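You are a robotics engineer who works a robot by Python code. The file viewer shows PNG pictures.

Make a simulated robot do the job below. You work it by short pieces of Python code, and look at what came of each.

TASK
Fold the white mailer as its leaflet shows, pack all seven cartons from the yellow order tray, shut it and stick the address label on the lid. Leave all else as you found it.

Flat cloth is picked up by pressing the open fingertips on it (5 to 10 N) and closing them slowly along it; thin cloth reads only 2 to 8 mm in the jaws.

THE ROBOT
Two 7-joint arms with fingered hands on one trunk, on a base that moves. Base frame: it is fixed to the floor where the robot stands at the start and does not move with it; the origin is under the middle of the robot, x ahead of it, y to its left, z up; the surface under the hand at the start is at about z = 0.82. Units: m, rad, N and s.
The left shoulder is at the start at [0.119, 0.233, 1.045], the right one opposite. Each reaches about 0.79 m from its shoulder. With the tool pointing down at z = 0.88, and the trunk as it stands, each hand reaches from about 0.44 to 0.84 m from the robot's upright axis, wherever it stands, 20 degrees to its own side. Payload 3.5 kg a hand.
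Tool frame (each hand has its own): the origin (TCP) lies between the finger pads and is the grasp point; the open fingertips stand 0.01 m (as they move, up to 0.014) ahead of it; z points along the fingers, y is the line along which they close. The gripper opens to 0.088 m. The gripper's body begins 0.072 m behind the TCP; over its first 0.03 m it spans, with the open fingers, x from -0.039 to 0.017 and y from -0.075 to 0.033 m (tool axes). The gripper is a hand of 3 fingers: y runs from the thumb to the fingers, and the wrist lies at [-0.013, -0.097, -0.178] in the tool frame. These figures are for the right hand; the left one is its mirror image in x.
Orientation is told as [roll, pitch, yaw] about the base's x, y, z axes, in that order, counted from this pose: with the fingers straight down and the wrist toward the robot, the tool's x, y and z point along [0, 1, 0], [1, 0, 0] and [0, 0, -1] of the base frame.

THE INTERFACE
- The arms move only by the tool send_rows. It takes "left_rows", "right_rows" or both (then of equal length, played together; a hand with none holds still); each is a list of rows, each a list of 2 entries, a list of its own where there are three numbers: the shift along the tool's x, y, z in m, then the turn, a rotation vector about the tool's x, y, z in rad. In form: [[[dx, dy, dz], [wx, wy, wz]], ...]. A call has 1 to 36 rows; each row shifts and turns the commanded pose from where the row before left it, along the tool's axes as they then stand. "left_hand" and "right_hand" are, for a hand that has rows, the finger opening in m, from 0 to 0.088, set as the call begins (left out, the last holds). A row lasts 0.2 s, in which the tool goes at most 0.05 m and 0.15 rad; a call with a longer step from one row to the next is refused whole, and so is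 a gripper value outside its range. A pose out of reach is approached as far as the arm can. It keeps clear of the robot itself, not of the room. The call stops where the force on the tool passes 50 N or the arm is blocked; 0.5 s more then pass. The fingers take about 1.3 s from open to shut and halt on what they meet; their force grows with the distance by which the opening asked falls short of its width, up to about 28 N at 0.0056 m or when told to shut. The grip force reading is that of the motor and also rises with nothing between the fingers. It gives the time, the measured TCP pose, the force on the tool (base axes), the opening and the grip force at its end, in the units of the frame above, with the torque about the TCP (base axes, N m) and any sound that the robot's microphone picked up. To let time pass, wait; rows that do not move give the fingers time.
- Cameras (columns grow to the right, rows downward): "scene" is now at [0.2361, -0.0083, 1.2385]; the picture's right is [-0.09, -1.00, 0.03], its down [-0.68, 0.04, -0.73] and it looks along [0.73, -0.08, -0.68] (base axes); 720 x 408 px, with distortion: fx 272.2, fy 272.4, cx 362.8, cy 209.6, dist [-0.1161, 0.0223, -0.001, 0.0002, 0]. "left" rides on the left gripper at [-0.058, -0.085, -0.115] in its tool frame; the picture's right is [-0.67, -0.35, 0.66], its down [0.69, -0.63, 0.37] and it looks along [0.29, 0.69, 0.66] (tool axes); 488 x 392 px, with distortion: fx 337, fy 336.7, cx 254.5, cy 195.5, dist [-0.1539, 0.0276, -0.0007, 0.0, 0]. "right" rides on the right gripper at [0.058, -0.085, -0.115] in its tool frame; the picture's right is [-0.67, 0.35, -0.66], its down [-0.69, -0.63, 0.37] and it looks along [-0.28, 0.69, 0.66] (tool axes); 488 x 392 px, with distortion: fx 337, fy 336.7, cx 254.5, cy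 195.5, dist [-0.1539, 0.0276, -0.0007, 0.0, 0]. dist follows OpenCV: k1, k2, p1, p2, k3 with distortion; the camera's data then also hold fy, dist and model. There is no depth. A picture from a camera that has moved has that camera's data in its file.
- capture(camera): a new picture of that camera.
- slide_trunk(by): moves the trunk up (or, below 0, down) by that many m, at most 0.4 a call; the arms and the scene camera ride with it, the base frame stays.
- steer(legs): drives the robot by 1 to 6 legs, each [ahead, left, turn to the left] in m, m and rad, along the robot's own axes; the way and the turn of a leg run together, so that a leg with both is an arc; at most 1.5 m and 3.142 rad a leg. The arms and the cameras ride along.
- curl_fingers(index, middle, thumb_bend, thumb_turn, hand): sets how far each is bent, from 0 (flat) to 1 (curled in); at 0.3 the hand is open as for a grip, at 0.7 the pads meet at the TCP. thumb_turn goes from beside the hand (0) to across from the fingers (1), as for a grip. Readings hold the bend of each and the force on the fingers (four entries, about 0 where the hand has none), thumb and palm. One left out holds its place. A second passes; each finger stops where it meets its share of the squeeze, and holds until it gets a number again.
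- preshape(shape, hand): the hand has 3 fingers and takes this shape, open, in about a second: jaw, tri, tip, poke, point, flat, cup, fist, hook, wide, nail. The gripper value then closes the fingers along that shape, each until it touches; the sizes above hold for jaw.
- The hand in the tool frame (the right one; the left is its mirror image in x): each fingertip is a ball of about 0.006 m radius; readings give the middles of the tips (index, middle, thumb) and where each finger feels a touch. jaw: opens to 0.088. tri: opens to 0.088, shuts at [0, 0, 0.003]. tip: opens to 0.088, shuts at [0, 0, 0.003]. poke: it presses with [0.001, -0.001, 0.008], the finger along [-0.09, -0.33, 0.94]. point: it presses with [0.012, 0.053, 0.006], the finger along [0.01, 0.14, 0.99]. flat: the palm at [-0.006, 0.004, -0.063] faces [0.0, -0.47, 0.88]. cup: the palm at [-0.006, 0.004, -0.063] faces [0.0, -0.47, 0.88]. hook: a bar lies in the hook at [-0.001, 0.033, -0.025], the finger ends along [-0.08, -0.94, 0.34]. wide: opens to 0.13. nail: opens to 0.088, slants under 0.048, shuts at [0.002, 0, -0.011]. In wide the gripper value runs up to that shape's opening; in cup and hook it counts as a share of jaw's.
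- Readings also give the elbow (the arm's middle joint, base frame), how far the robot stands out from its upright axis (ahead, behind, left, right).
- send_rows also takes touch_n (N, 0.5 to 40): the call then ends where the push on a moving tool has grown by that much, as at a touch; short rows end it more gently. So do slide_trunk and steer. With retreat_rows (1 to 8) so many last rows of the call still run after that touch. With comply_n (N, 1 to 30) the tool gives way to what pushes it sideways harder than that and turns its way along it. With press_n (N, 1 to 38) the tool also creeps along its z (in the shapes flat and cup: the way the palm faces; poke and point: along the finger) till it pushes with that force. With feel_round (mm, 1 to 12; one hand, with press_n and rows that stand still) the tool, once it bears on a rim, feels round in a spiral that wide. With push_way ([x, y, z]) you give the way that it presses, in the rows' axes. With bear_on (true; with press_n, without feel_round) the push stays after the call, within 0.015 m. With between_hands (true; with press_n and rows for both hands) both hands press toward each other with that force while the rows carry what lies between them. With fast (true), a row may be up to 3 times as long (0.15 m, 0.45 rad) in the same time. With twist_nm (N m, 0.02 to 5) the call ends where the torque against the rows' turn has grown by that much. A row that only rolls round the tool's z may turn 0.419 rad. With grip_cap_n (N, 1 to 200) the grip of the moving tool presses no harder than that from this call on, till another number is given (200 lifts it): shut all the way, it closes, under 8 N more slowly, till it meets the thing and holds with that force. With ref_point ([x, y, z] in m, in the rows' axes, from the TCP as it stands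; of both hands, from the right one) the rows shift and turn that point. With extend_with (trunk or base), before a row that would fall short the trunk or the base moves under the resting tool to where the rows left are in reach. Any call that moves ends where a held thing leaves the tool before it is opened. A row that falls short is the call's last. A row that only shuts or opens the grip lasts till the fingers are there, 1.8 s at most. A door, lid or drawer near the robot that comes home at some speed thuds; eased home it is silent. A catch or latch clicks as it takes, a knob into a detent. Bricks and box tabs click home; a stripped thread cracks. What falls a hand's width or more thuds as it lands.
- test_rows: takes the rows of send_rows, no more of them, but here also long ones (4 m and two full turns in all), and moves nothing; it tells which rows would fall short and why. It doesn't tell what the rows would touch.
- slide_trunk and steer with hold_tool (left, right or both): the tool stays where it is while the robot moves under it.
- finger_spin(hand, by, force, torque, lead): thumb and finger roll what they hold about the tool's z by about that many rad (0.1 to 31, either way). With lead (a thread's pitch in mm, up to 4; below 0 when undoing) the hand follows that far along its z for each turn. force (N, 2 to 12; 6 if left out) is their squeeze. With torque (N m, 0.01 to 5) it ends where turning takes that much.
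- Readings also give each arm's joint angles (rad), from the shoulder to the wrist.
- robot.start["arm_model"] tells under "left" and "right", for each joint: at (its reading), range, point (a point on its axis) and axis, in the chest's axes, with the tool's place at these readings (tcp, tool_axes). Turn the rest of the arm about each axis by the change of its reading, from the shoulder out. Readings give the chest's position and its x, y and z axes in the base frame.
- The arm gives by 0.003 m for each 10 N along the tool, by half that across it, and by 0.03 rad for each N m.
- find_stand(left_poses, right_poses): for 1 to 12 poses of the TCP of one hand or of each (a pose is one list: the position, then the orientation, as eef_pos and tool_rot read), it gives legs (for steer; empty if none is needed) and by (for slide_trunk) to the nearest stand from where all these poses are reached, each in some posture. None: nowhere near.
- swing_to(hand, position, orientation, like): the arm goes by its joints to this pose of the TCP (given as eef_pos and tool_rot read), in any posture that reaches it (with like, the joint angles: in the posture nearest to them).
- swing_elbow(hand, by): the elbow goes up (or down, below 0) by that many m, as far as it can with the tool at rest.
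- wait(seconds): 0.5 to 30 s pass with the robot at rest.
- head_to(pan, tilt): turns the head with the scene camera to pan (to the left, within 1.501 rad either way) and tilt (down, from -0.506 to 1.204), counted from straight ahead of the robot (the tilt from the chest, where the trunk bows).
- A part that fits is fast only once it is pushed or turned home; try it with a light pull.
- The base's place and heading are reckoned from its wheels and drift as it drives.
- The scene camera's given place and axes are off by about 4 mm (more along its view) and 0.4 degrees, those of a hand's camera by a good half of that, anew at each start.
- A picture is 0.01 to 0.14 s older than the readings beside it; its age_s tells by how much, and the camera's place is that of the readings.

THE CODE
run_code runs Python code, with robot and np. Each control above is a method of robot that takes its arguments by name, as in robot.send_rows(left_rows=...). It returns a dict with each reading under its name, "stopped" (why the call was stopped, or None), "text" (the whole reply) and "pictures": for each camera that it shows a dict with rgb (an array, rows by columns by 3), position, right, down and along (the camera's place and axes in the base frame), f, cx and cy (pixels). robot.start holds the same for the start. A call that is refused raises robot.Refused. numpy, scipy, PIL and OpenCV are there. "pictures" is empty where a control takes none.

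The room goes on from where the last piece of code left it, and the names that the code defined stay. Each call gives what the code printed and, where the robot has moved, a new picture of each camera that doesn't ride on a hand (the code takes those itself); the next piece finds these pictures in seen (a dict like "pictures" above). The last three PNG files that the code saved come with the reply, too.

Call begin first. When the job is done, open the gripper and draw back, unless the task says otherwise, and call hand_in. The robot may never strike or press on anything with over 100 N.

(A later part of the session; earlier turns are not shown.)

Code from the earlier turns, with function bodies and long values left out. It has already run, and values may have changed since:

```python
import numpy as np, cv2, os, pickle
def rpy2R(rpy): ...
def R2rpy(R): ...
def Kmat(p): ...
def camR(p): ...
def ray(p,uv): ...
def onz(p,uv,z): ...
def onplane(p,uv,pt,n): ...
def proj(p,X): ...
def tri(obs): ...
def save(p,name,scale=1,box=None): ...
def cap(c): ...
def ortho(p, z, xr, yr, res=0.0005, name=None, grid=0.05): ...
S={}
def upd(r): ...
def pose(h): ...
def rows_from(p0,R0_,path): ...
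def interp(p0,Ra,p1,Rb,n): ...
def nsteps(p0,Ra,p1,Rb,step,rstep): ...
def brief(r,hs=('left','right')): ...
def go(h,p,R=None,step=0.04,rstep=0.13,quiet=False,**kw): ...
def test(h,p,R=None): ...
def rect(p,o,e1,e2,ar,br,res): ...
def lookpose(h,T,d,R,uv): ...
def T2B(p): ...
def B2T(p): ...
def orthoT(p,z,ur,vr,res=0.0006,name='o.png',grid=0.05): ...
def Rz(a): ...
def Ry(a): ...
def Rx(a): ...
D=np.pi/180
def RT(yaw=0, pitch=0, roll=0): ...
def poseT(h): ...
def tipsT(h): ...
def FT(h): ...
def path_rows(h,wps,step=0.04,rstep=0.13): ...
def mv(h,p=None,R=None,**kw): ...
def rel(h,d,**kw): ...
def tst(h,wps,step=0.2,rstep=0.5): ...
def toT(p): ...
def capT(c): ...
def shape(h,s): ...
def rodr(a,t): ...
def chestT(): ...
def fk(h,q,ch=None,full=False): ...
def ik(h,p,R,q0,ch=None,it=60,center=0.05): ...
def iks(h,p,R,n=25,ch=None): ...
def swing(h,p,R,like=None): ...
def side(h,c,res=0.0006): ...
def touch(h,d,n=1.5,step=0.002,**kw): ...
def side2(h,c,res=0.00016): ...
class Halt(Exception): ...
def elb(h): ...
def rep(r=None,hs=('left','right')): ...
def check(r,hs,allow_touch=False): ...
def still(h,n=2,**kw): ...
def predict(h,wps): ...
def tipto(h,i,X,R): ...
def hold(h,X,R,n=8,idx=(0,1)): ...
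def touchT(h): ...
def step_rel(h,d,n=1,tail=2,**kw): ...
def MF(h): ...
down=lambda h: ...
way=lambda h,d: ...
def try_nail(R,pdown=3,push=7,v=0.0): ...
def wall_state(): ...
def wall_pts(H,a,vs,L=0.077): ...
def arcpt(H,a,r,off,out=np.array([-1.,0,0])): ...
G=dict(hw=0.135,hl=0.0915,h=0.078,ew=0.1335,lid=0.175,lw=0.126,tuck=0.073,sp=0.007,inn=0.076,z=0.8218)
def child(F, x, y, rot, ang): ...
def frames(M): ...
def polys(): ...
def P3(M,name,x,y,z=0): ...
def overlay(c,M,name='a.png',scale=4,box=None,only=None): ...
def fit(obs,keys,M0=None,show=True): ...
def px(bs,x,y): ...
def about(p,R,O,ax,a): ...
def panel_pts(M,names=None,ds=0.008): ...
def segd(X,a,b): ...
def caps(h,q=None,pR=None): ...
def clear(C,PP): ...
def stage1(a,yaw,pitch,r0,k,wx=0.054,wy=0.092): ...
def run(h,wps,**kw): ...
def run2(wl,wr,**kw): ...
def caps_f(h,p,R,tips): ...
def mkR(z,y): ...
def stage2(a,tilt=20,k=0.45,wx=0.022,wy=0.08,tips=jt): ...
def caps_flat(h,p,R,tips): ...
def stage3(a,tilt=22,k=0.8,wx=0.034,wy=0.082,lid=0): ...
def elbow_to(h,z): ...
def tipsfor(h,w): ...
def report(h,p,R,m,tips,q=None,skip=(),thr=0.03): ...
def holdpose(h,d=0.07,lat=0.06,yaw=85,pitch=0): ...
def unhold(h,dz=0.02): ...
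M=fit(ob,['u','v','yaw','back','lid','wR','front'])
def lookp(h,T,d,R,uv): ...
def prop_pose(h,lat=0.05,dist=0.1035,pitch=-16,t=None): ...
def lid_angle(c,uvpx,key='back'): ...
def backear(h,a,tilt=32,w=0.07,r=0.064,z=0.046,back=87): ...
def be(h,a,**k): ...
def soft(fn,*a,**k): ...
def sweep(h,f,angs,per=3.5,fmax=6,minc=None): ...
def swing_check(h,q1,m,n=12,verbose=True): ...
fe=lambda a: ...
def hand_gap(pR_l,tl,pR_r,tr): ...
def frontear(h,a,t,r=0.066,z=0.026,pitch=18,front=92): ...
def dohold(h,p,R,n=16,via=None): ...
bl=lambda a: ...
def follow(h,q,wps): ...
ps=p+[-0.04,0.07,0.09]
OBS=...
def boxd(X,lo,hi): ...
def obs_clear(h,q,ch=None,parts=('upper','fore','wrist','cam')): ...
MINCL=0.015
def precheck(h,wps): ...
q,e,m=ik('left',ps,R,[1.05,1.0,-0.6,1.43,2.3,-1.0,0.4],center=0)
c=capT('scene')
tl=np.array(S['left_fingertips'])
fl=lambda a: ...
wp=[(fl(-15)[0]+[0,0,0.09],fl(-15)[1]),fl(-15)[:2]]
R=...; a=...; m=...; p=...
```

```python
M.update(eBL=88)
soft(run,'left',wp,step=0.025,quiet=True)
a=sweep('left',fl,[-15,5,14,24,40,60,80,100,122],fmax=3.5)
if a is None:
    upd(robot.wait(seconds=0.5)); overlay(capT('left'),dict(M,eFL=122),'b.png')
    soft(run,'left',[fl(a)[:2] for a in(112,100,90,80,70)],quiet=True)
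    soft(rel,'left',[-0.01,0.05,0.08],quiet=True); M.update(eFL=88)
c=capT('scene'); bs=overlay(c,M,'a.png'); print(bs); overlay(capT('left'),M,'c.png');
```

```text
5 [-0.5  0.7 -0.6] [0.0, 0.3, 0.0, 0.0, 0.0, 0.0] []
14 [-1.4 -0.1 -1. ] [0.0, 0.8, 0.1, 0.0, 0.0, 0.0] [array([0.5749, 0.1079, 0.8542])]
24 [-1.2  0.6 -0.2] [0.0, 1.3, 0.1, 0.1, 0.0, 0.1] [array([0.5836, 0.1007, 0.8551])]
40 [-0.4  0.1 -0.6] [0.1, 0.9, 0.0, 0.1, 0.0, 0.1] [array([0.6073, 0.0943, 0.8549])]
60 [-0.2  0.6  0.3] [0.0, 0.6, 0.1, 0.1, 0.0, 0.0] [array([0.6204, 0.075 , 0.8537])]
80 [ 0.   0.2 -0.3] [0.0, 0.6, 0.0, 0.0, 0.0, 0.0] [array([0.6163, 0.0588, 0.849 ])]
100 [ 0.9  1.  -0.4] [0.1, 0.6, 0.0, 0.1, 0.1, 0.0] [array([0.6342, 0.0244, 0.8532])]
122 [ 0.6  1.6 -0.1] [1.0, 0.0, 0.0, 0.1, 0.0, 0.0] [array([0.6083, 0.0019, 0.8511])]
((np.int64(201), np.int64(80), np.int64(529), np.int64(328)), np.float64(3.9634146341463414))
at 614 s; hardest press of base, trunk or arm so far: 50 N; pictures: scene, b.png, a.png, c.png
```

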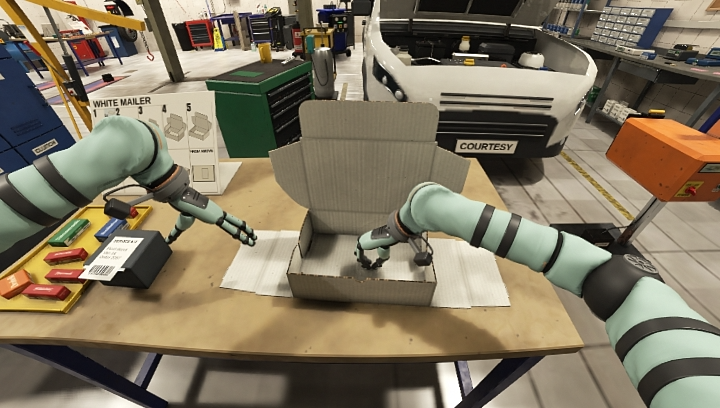

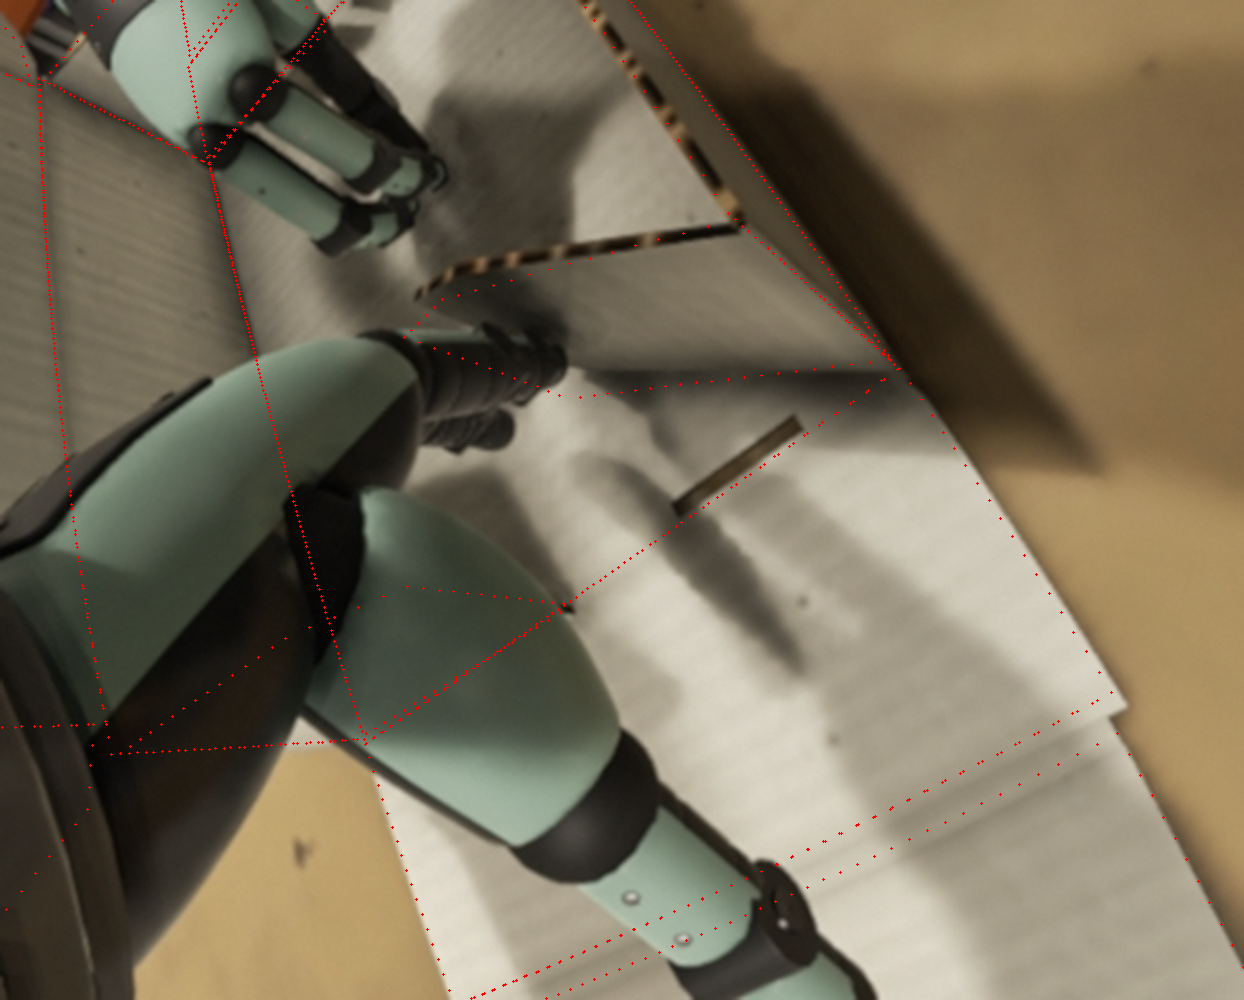

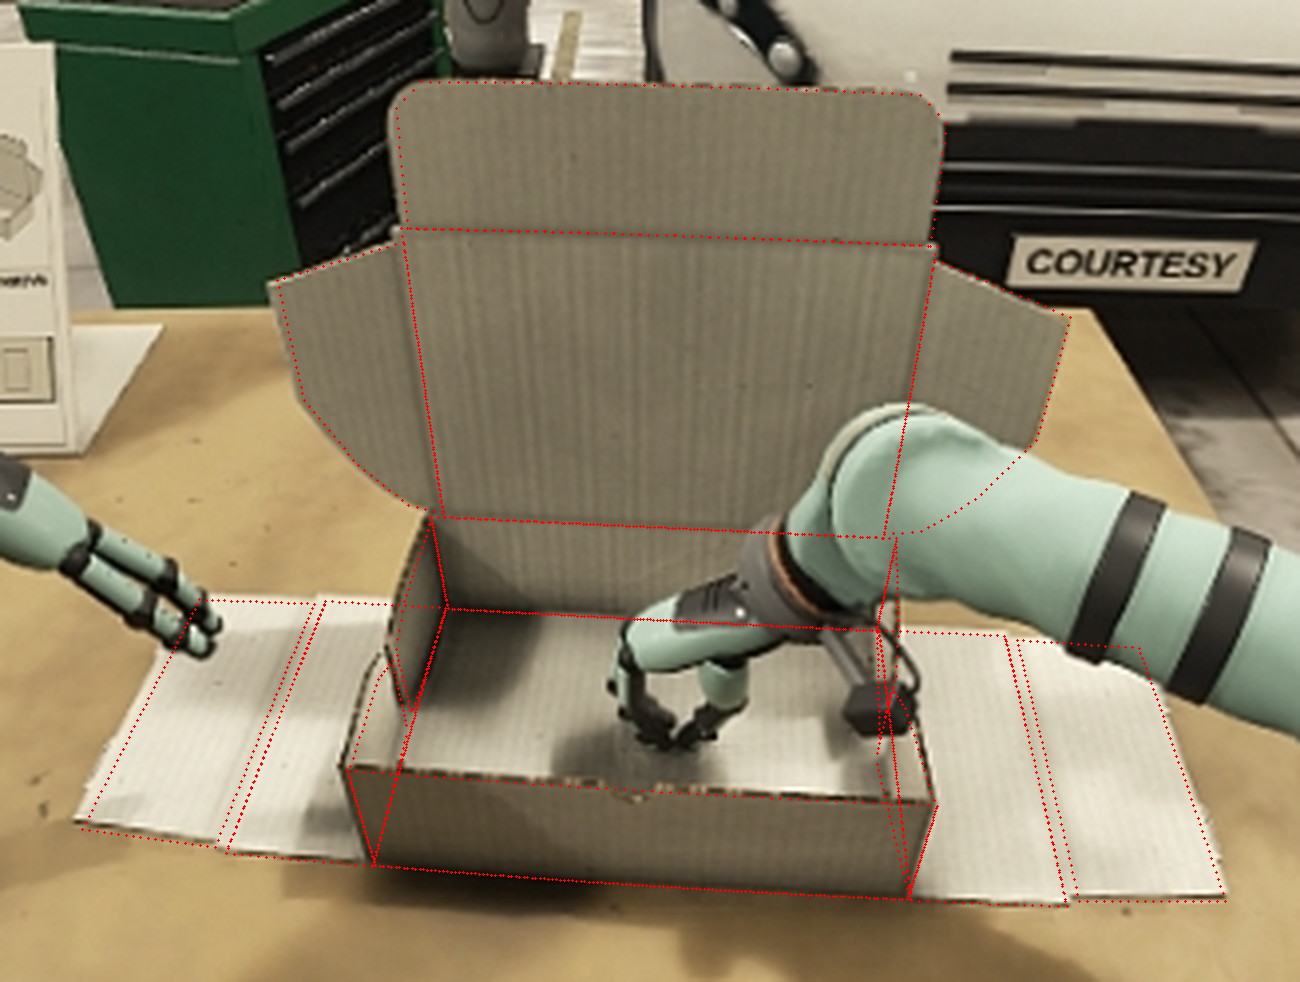

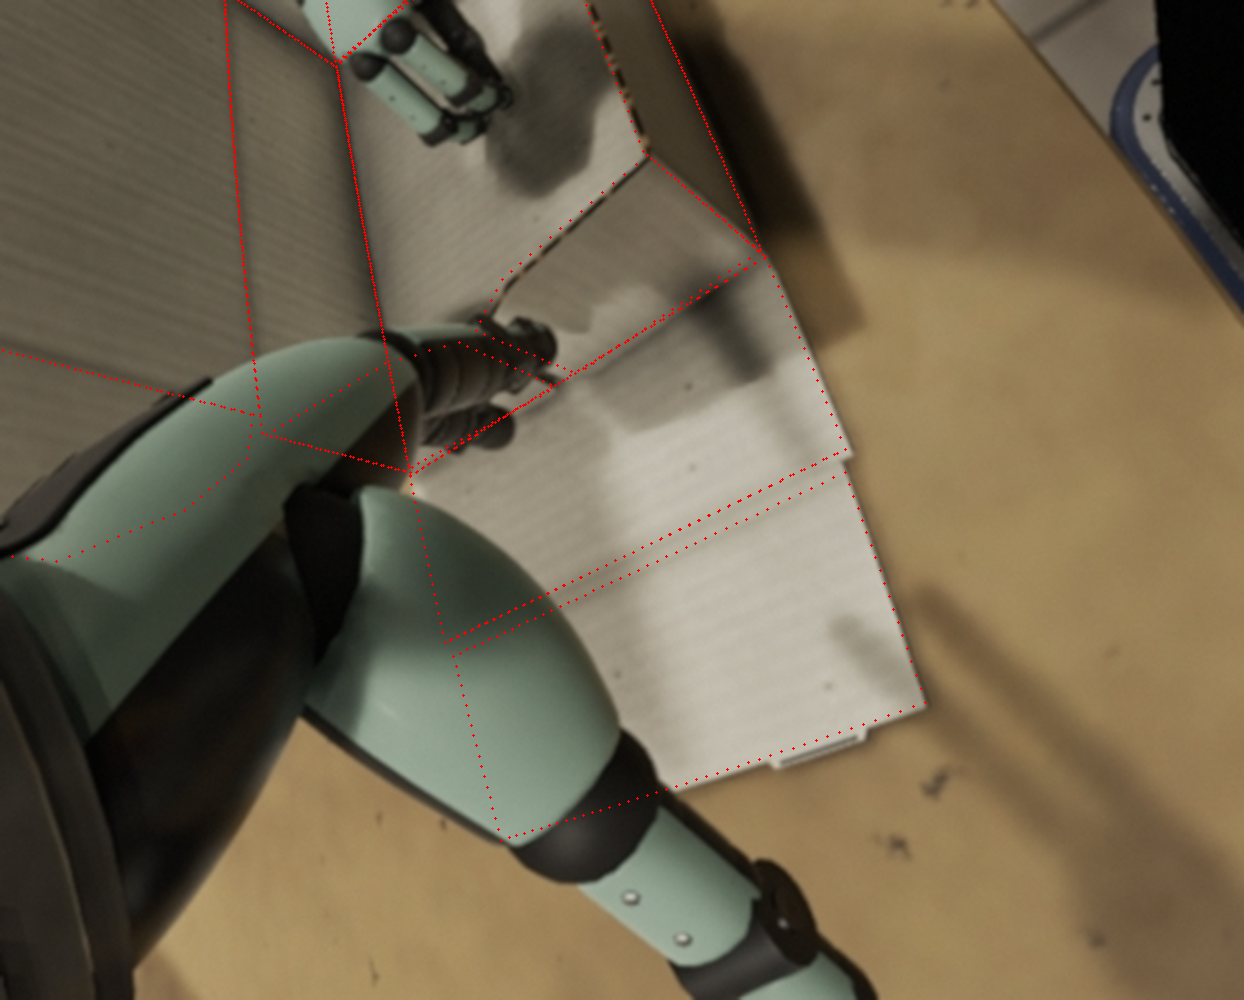

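```python
unhold('right'); p,R=holdpose('right',0.088,0.055,84); print(report('right',p,R,M,tipsfor('right',0.012),skip=('base',)))
soft(mv,'right',p+[0,0,0.02],R,quiet=True); soft(mv,'right',p+[0,0,0.003],R,step=0.005,quiet=True); r=soft(still,'right',8,press_n=22,push_way=down('right'),bear_on=True); rep(None,('right',))
def nailshape(h):
    shape(h,'nail'); still(h,3,**{h+'_hand':0.04}); upd(robot.curl_fingers(index=0.92,middle=0.92,hand=h)); upd(robot.wait(seconds=1.2)); return np.array(S[h+'_fingertips'][2])
tn=nailshape('left'); print(tn)
def sidedir(s): return frames(M)['base'][1][:,1]*s
def side_pt(s,lat,z,x=0.0): 
    X=P3(M,'base',x,s*lat); X[2]=z; return X
s=1; Rn=RT(-90+M['yaw'],-5,4)
soft(run,'left',[(side_pt(1,0.312,0.88)-Rn@tn,Rn),(side_pt(1,0.312,0.836)-Rn@tn,Rn)],quiet=True)
soft(mv,'left',side_pt(1,0.312,0.830)-Rn@tn,Rn,step=0.004,quiet=True)
soft(still,'left',7,press_n=3,push_way=down('left')); print(tipsT('left')[2],MF('left'),touchT('left')); rep()
overlay(capT('left'),M,'c.png');
```

```text
STOP: stopped in row 3 (right hand): the held thing left the tool; the commanded pose is now the measured one
L p [0.5789 0.1907 0.9481] ypr [-74.8  18.    0.1] F [ 0.2  1.  -0.7] w 0.128 ff [0.0, 0.0, 0.1, 0.0, 0.0, 0.1] elb [0.34 0.39 1.11]
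R p [ 0.6262 -0.1124  0.8382] ypr [76.1  0.1  0. ] F [ 0.3  0.  -0.4] w 0.0122 ff [0.1, 0.2, 0.1, 0.0, 0.0, 0.0] elb [ 0.43 -0.44  1.02]
{'thb': (0.023, 'eFR'), 'tht': (0.029, 'eFR')}
R p [ 0.6263 -0.1483  0.8328] ypr [79.9  0.4 -0.2] F [-1.  -2.8 23.7] w 0.0103 ff [4.2, 0.0, 0.0, 0.0, 18.9, 0.0] elb [ 0.42 -0.45  1.02]
[-0.0004 -0.0261 -0.0122]
[0.6584 0.2182 0.8264] [-0.3  0.3  1.9] [None, None, array([0.6587, 0.2189, 0.8186])]
L p [0.6577 0.1911 0.8166] ypr [-94.2  -5.    4.1] F [-0.7 -0.6  2.6] w 0.0128 ff [0.1, 0.0, 0.1, 0.0, 2.6, 0.1] elb [0.38 0.33 1.  ]
R p [ 0.628  -0.1469  0.8321] ypr [80.1 -0.2 -0.1] F [ 1.9 -1.7 22.1] w 0.0135 ff [11.8, 0.0, 0.0, 0.0, 10.5, 0.0] elb [ 0.42 -0.45  1.01]
at 629 s; hardest press of base, trunk or arm so far: 50 N; pictures: scene, c.png
```

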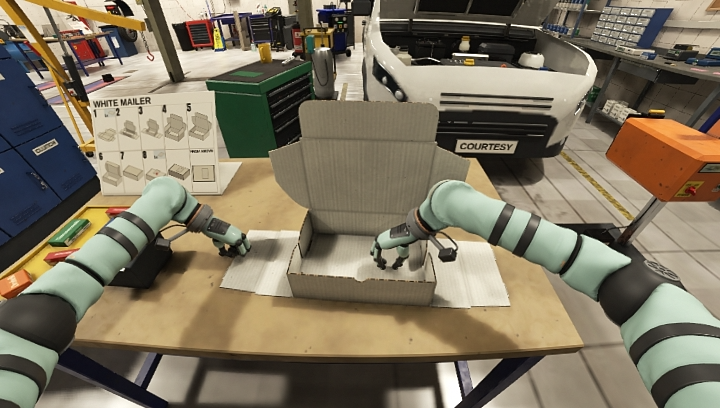

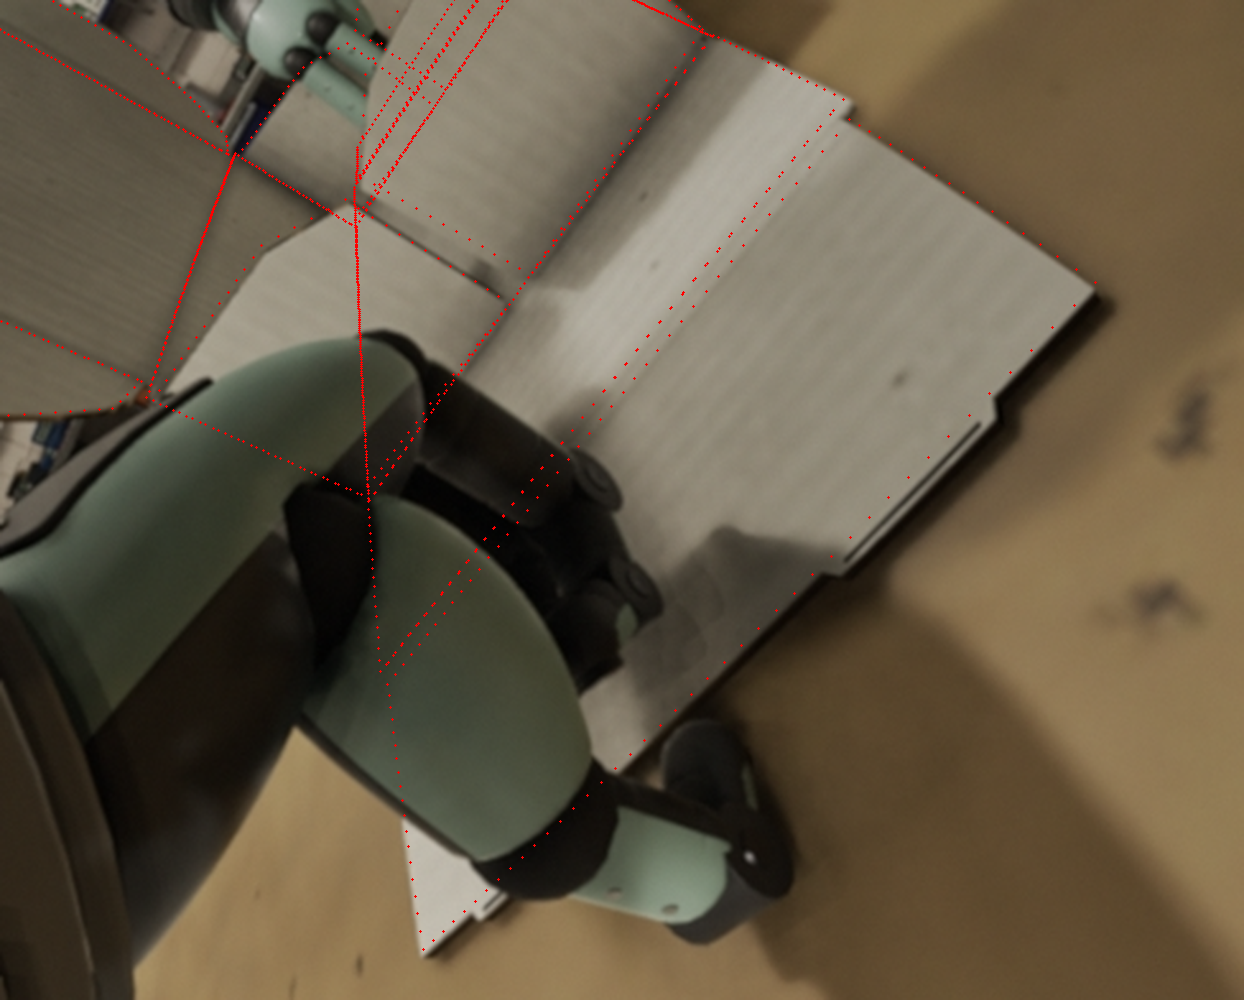

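```python
def box_coords(X):
    o,R=frames(M)['base']; return (np.array(X)-o)@R
def nail_in(h,s,push=5.0):
    d_in=-sidedir(s)
    for d in[0.005,0.002,0.002,0.0015,0.0015,0.0015,0.0015,0.0015,0.0015]:
        r=soft(step_rel,h,d_in*d,2,3,press_n=3,push_way=down(h)); f=-MF(h)@d_in
        print(box_coords(tipsT(h)[2]),round(f,1),S[h+'_finger forces'][4],[box_coords(t).round(4) for t in touchT(h) if t is not None])
        if f>push: return True
    return False
def nail_up(h,s,steps,push=4.5):
    d_in=-sidedir(s); z=np.array([0,0,1.])
    for ds in steps:
        b=box_coords(tipsT(h)[2]); a=np.arctan2(b[2]-0.005,abs(b[1])-0.004-G['hw'])+ds/2/0.16
        t=d_in*np.sin(a)+z*np.cos(a); n=d_in*np.cos(a)-z*np.sin(a)
        r=soft(step_rel,h,t*ds,max(3,int(ds/0.002)),2,press_n=push,push_way=way(h,n)); F=MF(h)
        print('ang %.0f'%(a/D),box_coords(tipsT(h)[2]),'Ft %.1f Fr %.1f'%(-F@t,-F@n),S[h+'_finger forces'][4])
        if S[h+'_finger forces'][4]<0.6: return False
    return True
ok=nail_in('left',1)
if ok: ok=nail_up('left',1,[0.002,0.003,0.004],5.5) and nail_up('left',1,[0.008,0.012],4)
print(ok); overlay(capT('left'),M,'c.png');
```

```text
[0.     0.3078 0.0051] 1.3 2.8 [array([ 0.0013,  0.3066, -0.0014])]
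[0.0003 0.3063 0.0044] 1.3 2.5 [array([ 0.0008,  0.3056, -0.0016])]
[-0.0001  0.3049  0.0041] 2.0 3.7 [array([ 0.0002,  0.3029, -0.0008])]
[0.0003 0.3036 0.0049] 3.4 5.4 [array([0.002 , 0.3005, 0.0002])]
[0.0003 0.3033 0.0036] 5.5 6.8 [array([ 0.0024,  0.2985, -0.001 ])]
ang -0 [-0.0001  0.3038  0.0061] Ft -0.3 Fr 4.4 4.7
ang 1 [0.0003 0.3027 0.0064] Ft 0.2 Fr 4.6 4.5
ang 1 [0.0012 0.3038 0.0128] Ft -0.2 Fr 5.2 5.9
ang 4 [0.0009 0.3024 0.02  ] Ft 0.6 Fr 4.1 4.5
ang 7 [-0.0003  0.3012  0.0324] Ft 0.5 Fr 3.9 3.8
True
at 644 s; hardest press of base, trunk or arm so far: 50 N; pictures: scene, c.png
```

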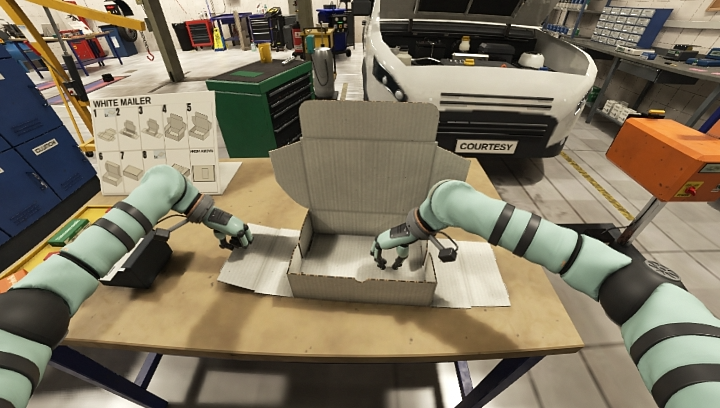

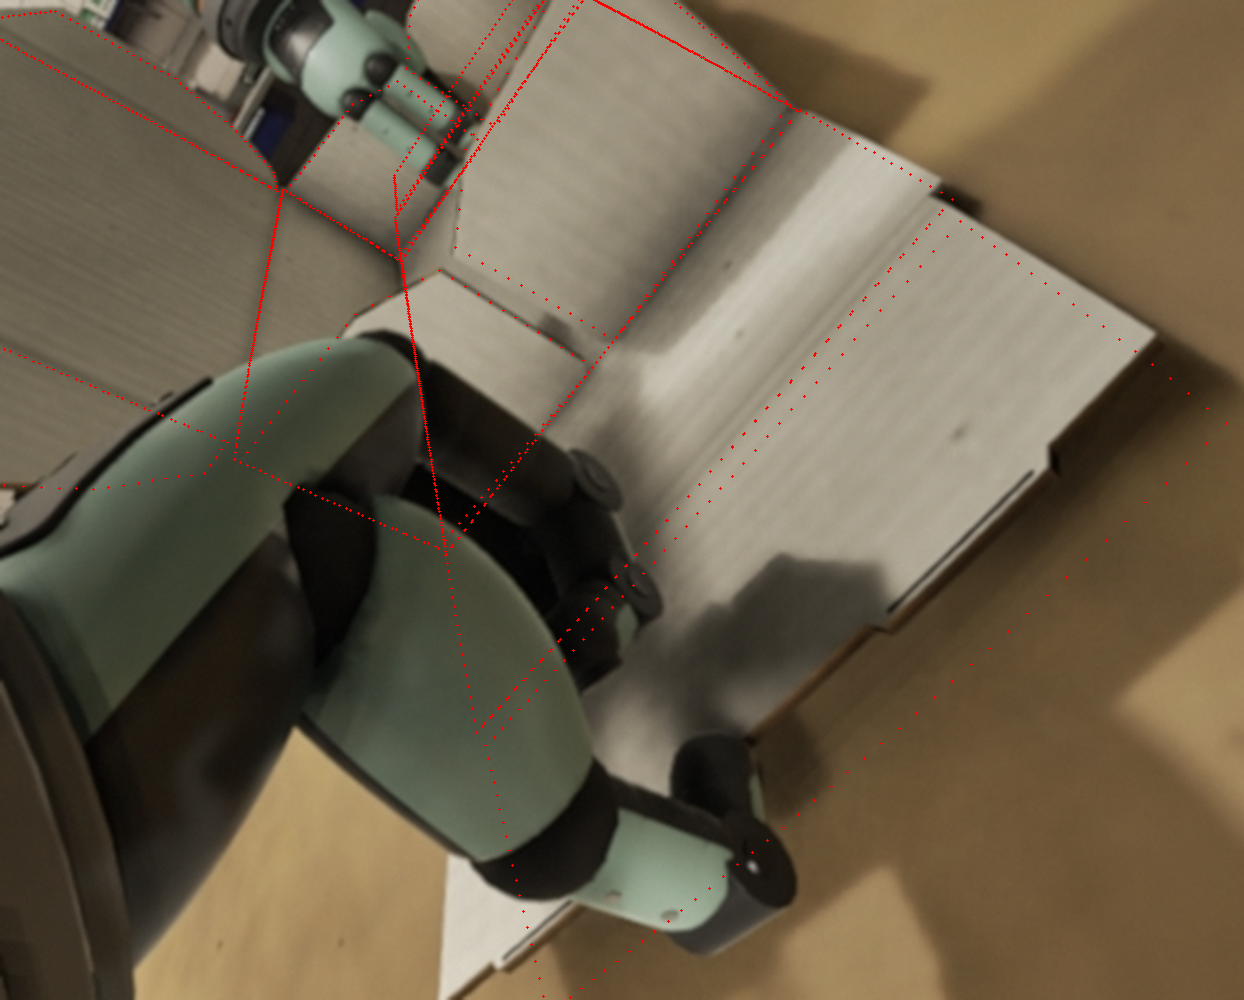

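```python
import inspect
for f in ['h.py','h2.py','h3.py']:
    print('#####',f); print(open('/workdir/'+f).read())
c=capT('scene'); save(c,'s.png',2)
cl=capT('left'); save(cl,'l.png',2)
cr=capT('right'); save(cr,'r.png',2)
```

```text
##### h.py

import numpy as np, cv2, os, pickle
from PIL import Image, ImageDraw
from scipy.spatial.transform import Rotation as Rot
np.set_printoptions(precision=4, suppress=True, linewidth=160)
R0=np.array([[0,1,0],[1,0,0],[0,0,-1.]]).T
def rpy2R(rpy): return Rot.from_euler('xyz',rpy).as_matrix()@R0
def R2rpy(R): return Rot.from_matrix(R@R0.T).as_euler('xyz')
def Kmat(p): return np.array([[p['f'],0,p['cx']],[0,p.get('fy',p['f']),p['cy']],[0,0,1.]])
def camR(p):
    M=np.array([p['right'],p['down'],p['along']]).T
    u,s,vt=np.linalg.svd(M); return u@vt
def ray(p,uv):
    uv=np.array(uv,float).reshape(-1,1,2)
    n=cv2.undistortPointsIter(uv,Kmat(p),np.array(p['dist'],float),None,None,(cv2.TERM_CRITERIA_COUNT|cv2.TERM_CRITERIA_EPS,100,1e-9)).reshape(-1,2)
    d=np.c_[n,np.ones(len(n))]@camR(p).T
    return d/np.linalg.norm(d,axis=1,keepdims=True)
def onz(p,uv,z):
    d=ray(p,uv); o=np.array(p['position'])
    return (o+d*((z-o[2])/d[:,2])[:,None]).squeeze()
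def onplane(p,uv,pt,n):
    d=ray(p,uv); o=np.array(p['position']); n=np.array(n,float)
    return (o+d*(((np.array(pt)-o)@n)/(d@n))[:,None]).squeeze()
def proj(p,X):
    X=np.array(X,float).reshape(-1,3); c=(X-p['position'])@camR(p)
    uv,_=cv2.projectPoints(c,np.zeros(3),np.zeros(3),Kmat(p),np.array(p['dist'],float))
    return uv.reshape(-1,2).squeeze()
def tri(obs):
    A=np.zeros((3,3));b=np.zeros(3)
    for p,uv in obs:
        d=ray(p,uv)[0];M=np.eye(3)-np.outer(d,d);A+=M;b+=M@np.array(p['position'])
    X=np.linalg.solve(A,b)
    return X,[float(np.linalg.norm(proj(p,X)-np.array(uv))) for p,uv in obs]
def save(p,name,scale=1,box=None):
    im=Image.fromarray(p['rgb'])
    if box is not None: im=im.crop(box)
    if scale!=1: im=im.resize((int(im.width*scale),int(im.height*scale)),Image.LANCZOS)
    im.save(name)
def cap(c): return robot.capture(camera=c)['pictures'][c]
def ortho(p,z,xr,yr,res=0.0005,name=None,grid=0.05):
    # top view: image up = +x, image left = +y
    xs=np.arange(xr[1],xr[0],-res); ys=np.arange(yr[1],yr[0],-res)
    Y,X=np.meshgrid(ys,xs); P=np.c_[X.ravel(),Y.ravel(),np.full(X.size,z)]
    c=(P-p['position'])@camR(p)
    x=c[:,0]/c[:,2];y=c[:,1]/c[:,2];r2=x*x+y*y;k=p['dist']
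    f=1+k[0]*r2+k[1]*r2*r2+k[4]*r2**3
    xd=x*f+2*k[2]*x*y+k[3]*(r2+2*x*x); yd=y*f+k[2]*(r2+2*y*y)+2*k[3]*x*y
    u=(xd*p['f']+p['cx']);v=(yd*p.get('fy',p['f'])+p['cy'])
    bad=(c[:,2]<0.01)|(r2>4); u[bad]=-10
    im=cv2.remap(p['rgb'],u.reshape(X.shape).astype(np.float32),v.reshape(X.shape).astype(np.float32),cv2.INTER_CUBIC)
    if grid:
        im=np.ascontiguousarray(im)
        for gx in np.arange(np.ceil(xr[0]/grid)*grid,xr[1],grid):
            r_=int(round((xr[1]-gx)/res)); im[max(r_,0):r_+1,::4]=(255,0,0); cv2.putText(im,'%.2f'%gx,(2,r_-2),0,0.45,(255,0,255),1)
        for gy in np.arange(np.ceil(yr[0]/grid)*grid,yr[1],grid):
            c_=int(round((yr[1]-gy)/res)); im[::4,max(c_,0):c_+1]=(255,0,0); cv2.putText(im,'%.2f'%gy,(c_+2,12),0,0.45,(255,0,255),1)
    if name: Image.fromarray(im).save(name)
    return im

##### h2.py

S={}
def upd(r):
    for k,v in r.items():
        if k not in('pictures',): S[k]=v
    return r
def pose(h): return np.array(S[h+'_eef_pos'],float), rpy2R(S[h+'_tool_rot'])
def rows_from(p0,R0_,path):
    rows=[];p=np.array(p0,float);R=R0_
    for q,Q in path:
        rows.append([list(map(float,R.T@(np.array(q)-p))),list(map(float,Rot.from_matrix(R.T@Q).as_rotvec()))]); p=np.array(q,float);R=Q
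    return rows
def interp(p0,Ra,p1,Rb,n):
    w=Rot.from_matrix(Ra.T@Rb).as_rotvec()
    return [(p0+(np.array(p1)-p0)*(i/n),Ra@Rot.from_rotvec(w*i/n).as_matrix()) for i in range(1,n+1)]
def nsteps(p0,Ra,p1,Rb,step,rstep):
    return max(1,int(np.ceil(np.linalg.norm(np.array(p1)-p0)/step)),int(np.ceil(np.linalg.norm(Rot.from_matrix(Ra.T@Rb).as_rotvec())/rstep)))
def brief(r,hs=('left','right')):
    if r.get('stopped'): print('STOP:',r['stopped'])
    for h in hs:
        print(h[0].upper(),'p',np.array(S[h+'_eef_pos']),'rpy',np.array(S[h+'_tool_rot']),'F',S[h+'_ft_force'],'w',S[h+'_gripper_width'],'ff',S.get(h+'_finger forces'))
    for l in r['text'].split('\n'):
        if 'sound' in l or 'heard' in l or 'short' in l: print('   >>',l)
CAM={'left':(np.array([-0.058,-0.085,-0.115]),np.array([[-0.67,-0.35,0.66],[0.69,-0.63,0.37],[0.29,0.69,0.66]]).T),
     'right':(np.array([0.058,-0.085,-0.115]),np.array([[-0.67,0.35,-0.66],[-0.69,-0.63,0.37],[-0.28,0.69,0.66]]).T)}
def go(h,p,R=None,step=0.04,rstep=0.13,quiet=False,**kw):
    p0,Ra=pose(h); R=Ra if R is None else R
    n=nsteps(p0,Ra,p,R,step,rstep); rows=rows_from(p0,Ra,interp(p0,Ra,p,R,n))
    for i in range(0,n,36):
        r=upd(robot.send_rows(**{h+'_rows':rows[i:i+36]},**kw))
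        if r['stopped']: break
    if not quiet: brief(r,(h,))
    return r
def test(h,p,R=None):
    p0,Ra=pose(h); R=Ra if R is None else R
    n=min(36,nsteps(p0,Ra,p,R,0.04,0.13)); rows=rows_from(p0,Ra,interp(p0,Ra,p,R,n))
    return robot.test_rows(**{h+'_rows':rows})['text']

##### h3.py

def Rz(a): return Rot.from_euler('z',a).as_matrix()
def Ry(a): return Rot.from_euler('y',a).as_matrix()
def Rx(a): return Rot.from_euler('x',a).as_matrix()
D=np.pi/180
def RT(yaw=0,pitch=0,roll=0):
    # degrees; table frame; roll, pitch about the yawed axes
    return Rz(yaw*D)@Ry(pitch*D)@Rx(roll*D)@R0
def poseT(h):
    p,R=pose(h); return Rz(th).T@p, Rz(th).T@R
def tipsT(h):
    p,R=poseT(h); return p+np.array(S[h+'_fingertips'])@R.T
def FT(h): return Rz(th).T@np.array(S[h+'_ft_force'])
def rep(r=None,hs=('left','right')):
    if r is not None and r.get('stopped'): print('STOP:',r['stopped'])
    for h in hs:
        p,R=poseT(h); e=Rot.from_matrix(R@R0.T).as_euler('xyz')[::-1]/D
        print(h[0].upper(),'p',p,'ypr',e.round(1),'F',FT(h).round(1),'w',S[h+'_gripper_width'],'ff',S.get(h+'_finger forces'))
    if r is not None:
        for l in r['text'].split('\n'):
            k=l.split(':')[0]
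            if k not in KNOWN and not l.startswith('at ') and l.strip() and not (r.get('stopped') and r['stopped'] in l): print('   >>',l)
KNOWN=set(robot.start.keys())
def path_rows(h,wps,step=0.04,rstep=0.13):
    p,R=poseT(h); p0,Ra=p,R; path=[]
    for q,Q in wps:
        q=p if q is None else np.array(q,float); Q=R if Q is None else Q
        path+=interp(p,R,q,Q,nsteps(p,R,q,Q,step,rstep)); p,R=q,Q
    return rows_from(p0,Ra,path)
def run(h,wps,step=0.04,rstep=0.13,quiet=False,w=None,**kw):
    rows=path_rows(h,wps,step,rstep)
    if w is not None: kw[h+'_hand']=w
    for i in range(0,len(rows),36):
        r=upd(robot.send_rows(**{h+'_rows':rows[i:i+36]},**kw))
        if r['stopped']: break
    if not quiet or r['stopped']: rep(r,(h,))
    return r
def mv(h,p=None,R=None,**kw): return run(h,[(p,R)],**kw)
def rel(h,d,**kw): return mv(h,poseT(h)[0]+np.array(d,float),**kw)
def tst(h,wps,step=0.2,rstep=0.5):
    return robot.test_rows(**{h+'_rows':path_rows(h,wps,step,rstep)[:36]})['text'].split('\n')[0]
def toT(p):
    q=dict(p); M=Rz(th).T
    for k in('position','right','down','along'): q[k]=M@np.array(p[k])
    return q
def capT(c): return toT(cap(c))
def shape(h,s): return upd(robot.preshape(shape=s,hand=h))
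at 644 s; hardest press of base, trunk or arm so far: 50 N; pictures: s.png, l.png, r.png
```

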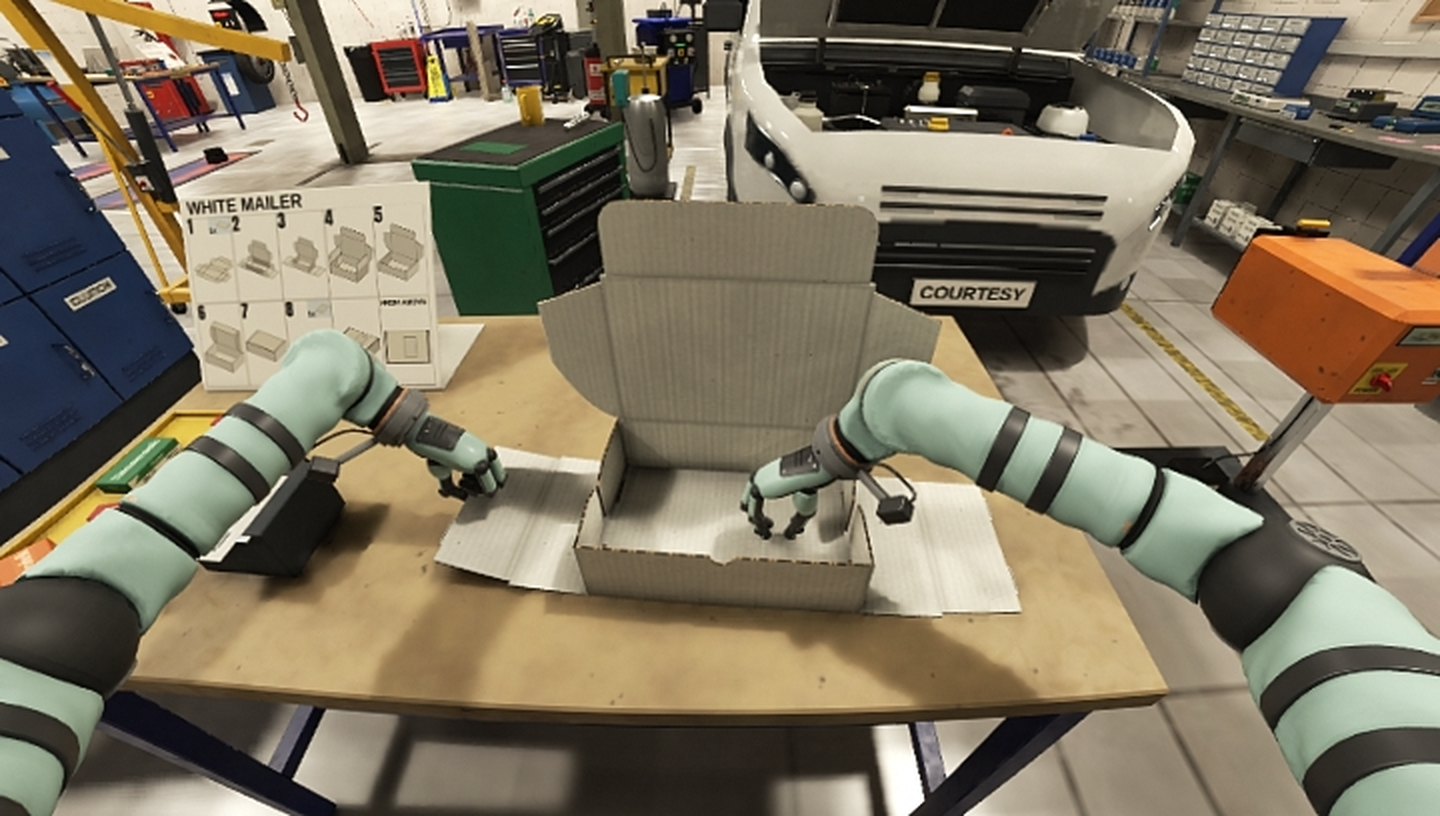

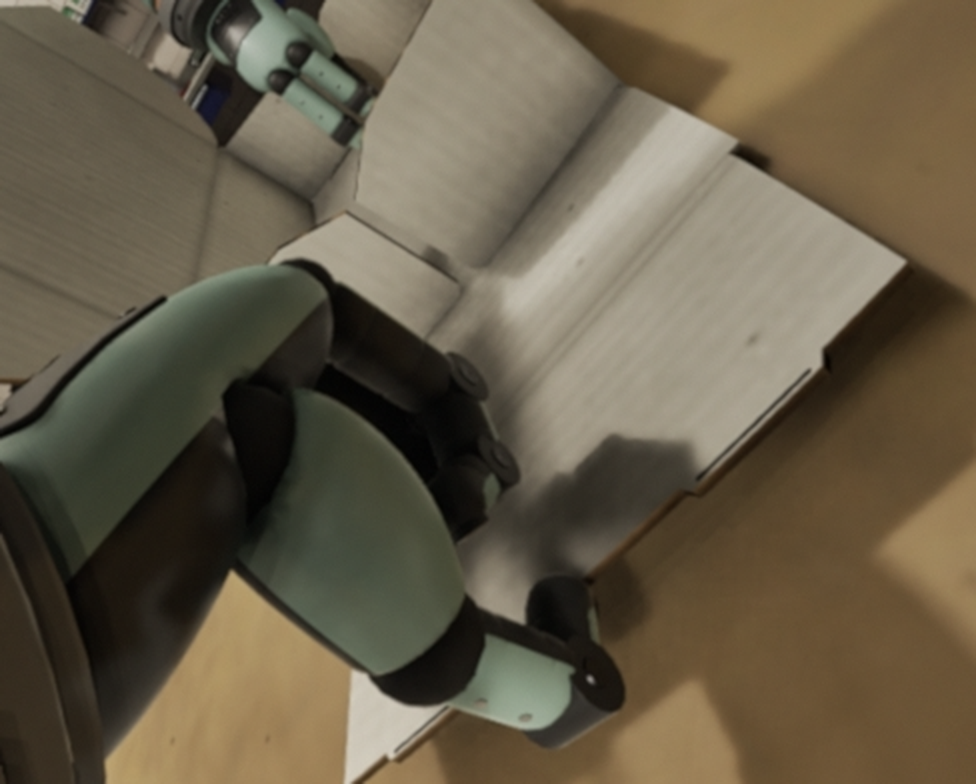

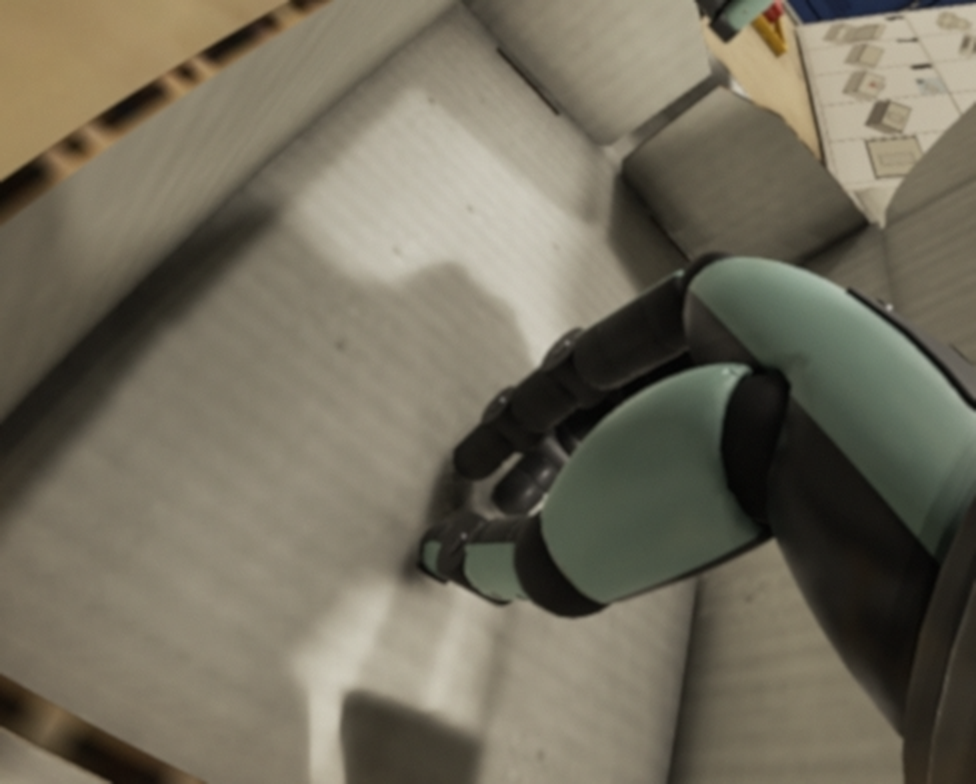

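```python
rep()
print(S['left_joint angles'],S['right_joint angles'])
ok=nail_up('left',1,[0.015,0.02,0.02,0.02],4.5)
rep()
cl=capT('left'); save(cl,'l.png',2)
```

```text
L p [0.6561 0.1787 0.8455] ypr [-94.1  -5.1   4. ] F [ 0.7  3.3 -0.4] w 0.0145 ff [0.1, 0.0, 0.1, 0.1, 3.8, 0.1] elb [0.38 0.34 1.01]
R p [ 0.6271 -0.1475  0.834 ] ypr [79.9 -0.1 -0.2] F [ 1.1 -2.1 23.3] w 0.0092 ff [11.3, 0.0, 0.0, 0.0, 12.3, 0.0] elb [ 0.42 -0.45  1.02]
[1.096, 0.962, -0.661, 1.127, 2.431, -1.719, -0.901] [1.288, 0.771, -1.019, 1.478, 1.951, -1.204, -0.246]
ang 12 [-0.0001  0.2964  0.0457] Ft 0.4 Fr 3.9 3.7
ang 18 [0.0003 0.2875 0.066 ] Ft -0.3 Fr 0.1 0.1
L p [0.6556 0.1651 0.8783] ypr [-94.2  -5.1   4.1] F [-0.5 -0.4 -0.2] w 0.0132 ff [0.0, 0.0, 0.0, 0.0, 0.1, 0.0] elb [0.38 0.34 1.02]
R p [ 0.6276 -0.1458  0.8327] ypr [80.   0.1 -0.2] F [-1.4 -2.1 22.2] w 0.0112 ff [7.3, 0.0, 0.0, 0.1, 14.8, 0.0] elb [ 0.42 -0.46  1.01]
at 649 s; hardest press of base, trunk or arm so far: 50 N; pictures: scene, l.png
```

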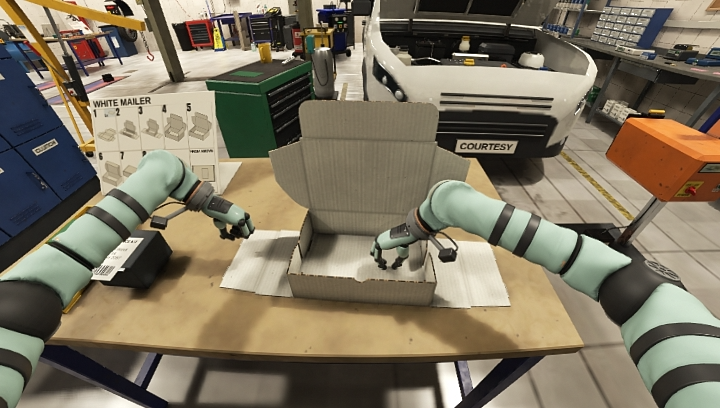

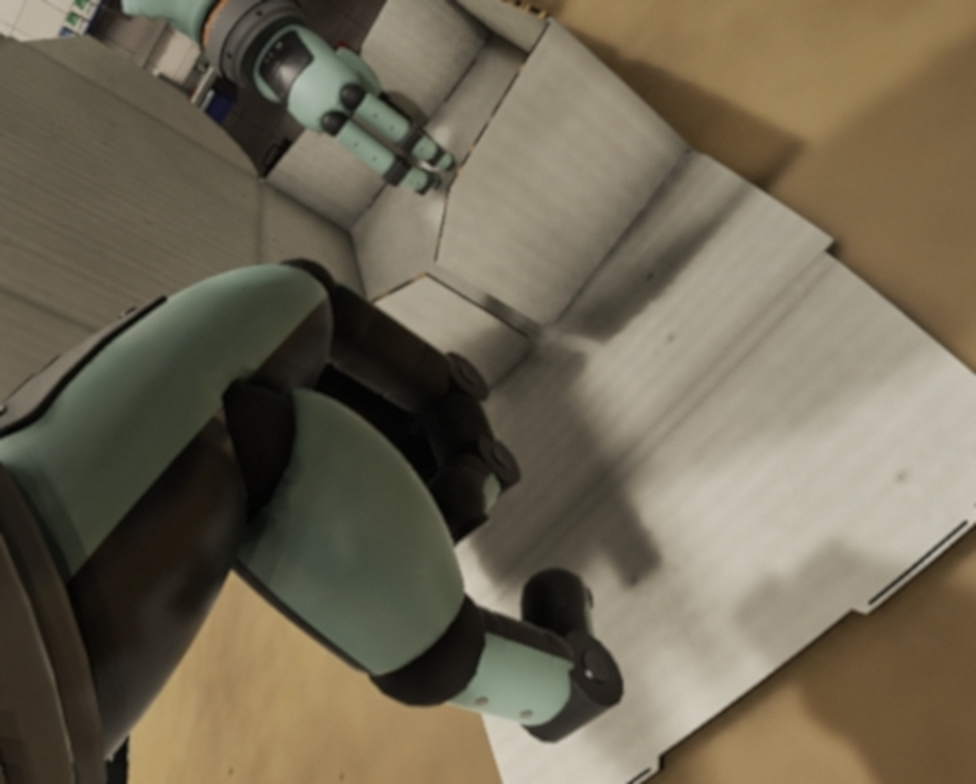

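```python
c=capT('scene'); cl=capT('left')
bs=overlay(c,M,'a.png'); print(bs)
HB=overlay(cl,M,'b.png'); print(HB)
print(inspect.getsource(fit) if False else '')
```

```text
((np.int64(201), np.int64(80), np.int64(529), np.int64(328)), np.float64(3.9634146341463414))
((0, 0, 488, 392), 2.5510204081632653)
at 649 s; hardest press of base, trunk or arm so far: 50 N; pictures: a.png, b.png
```

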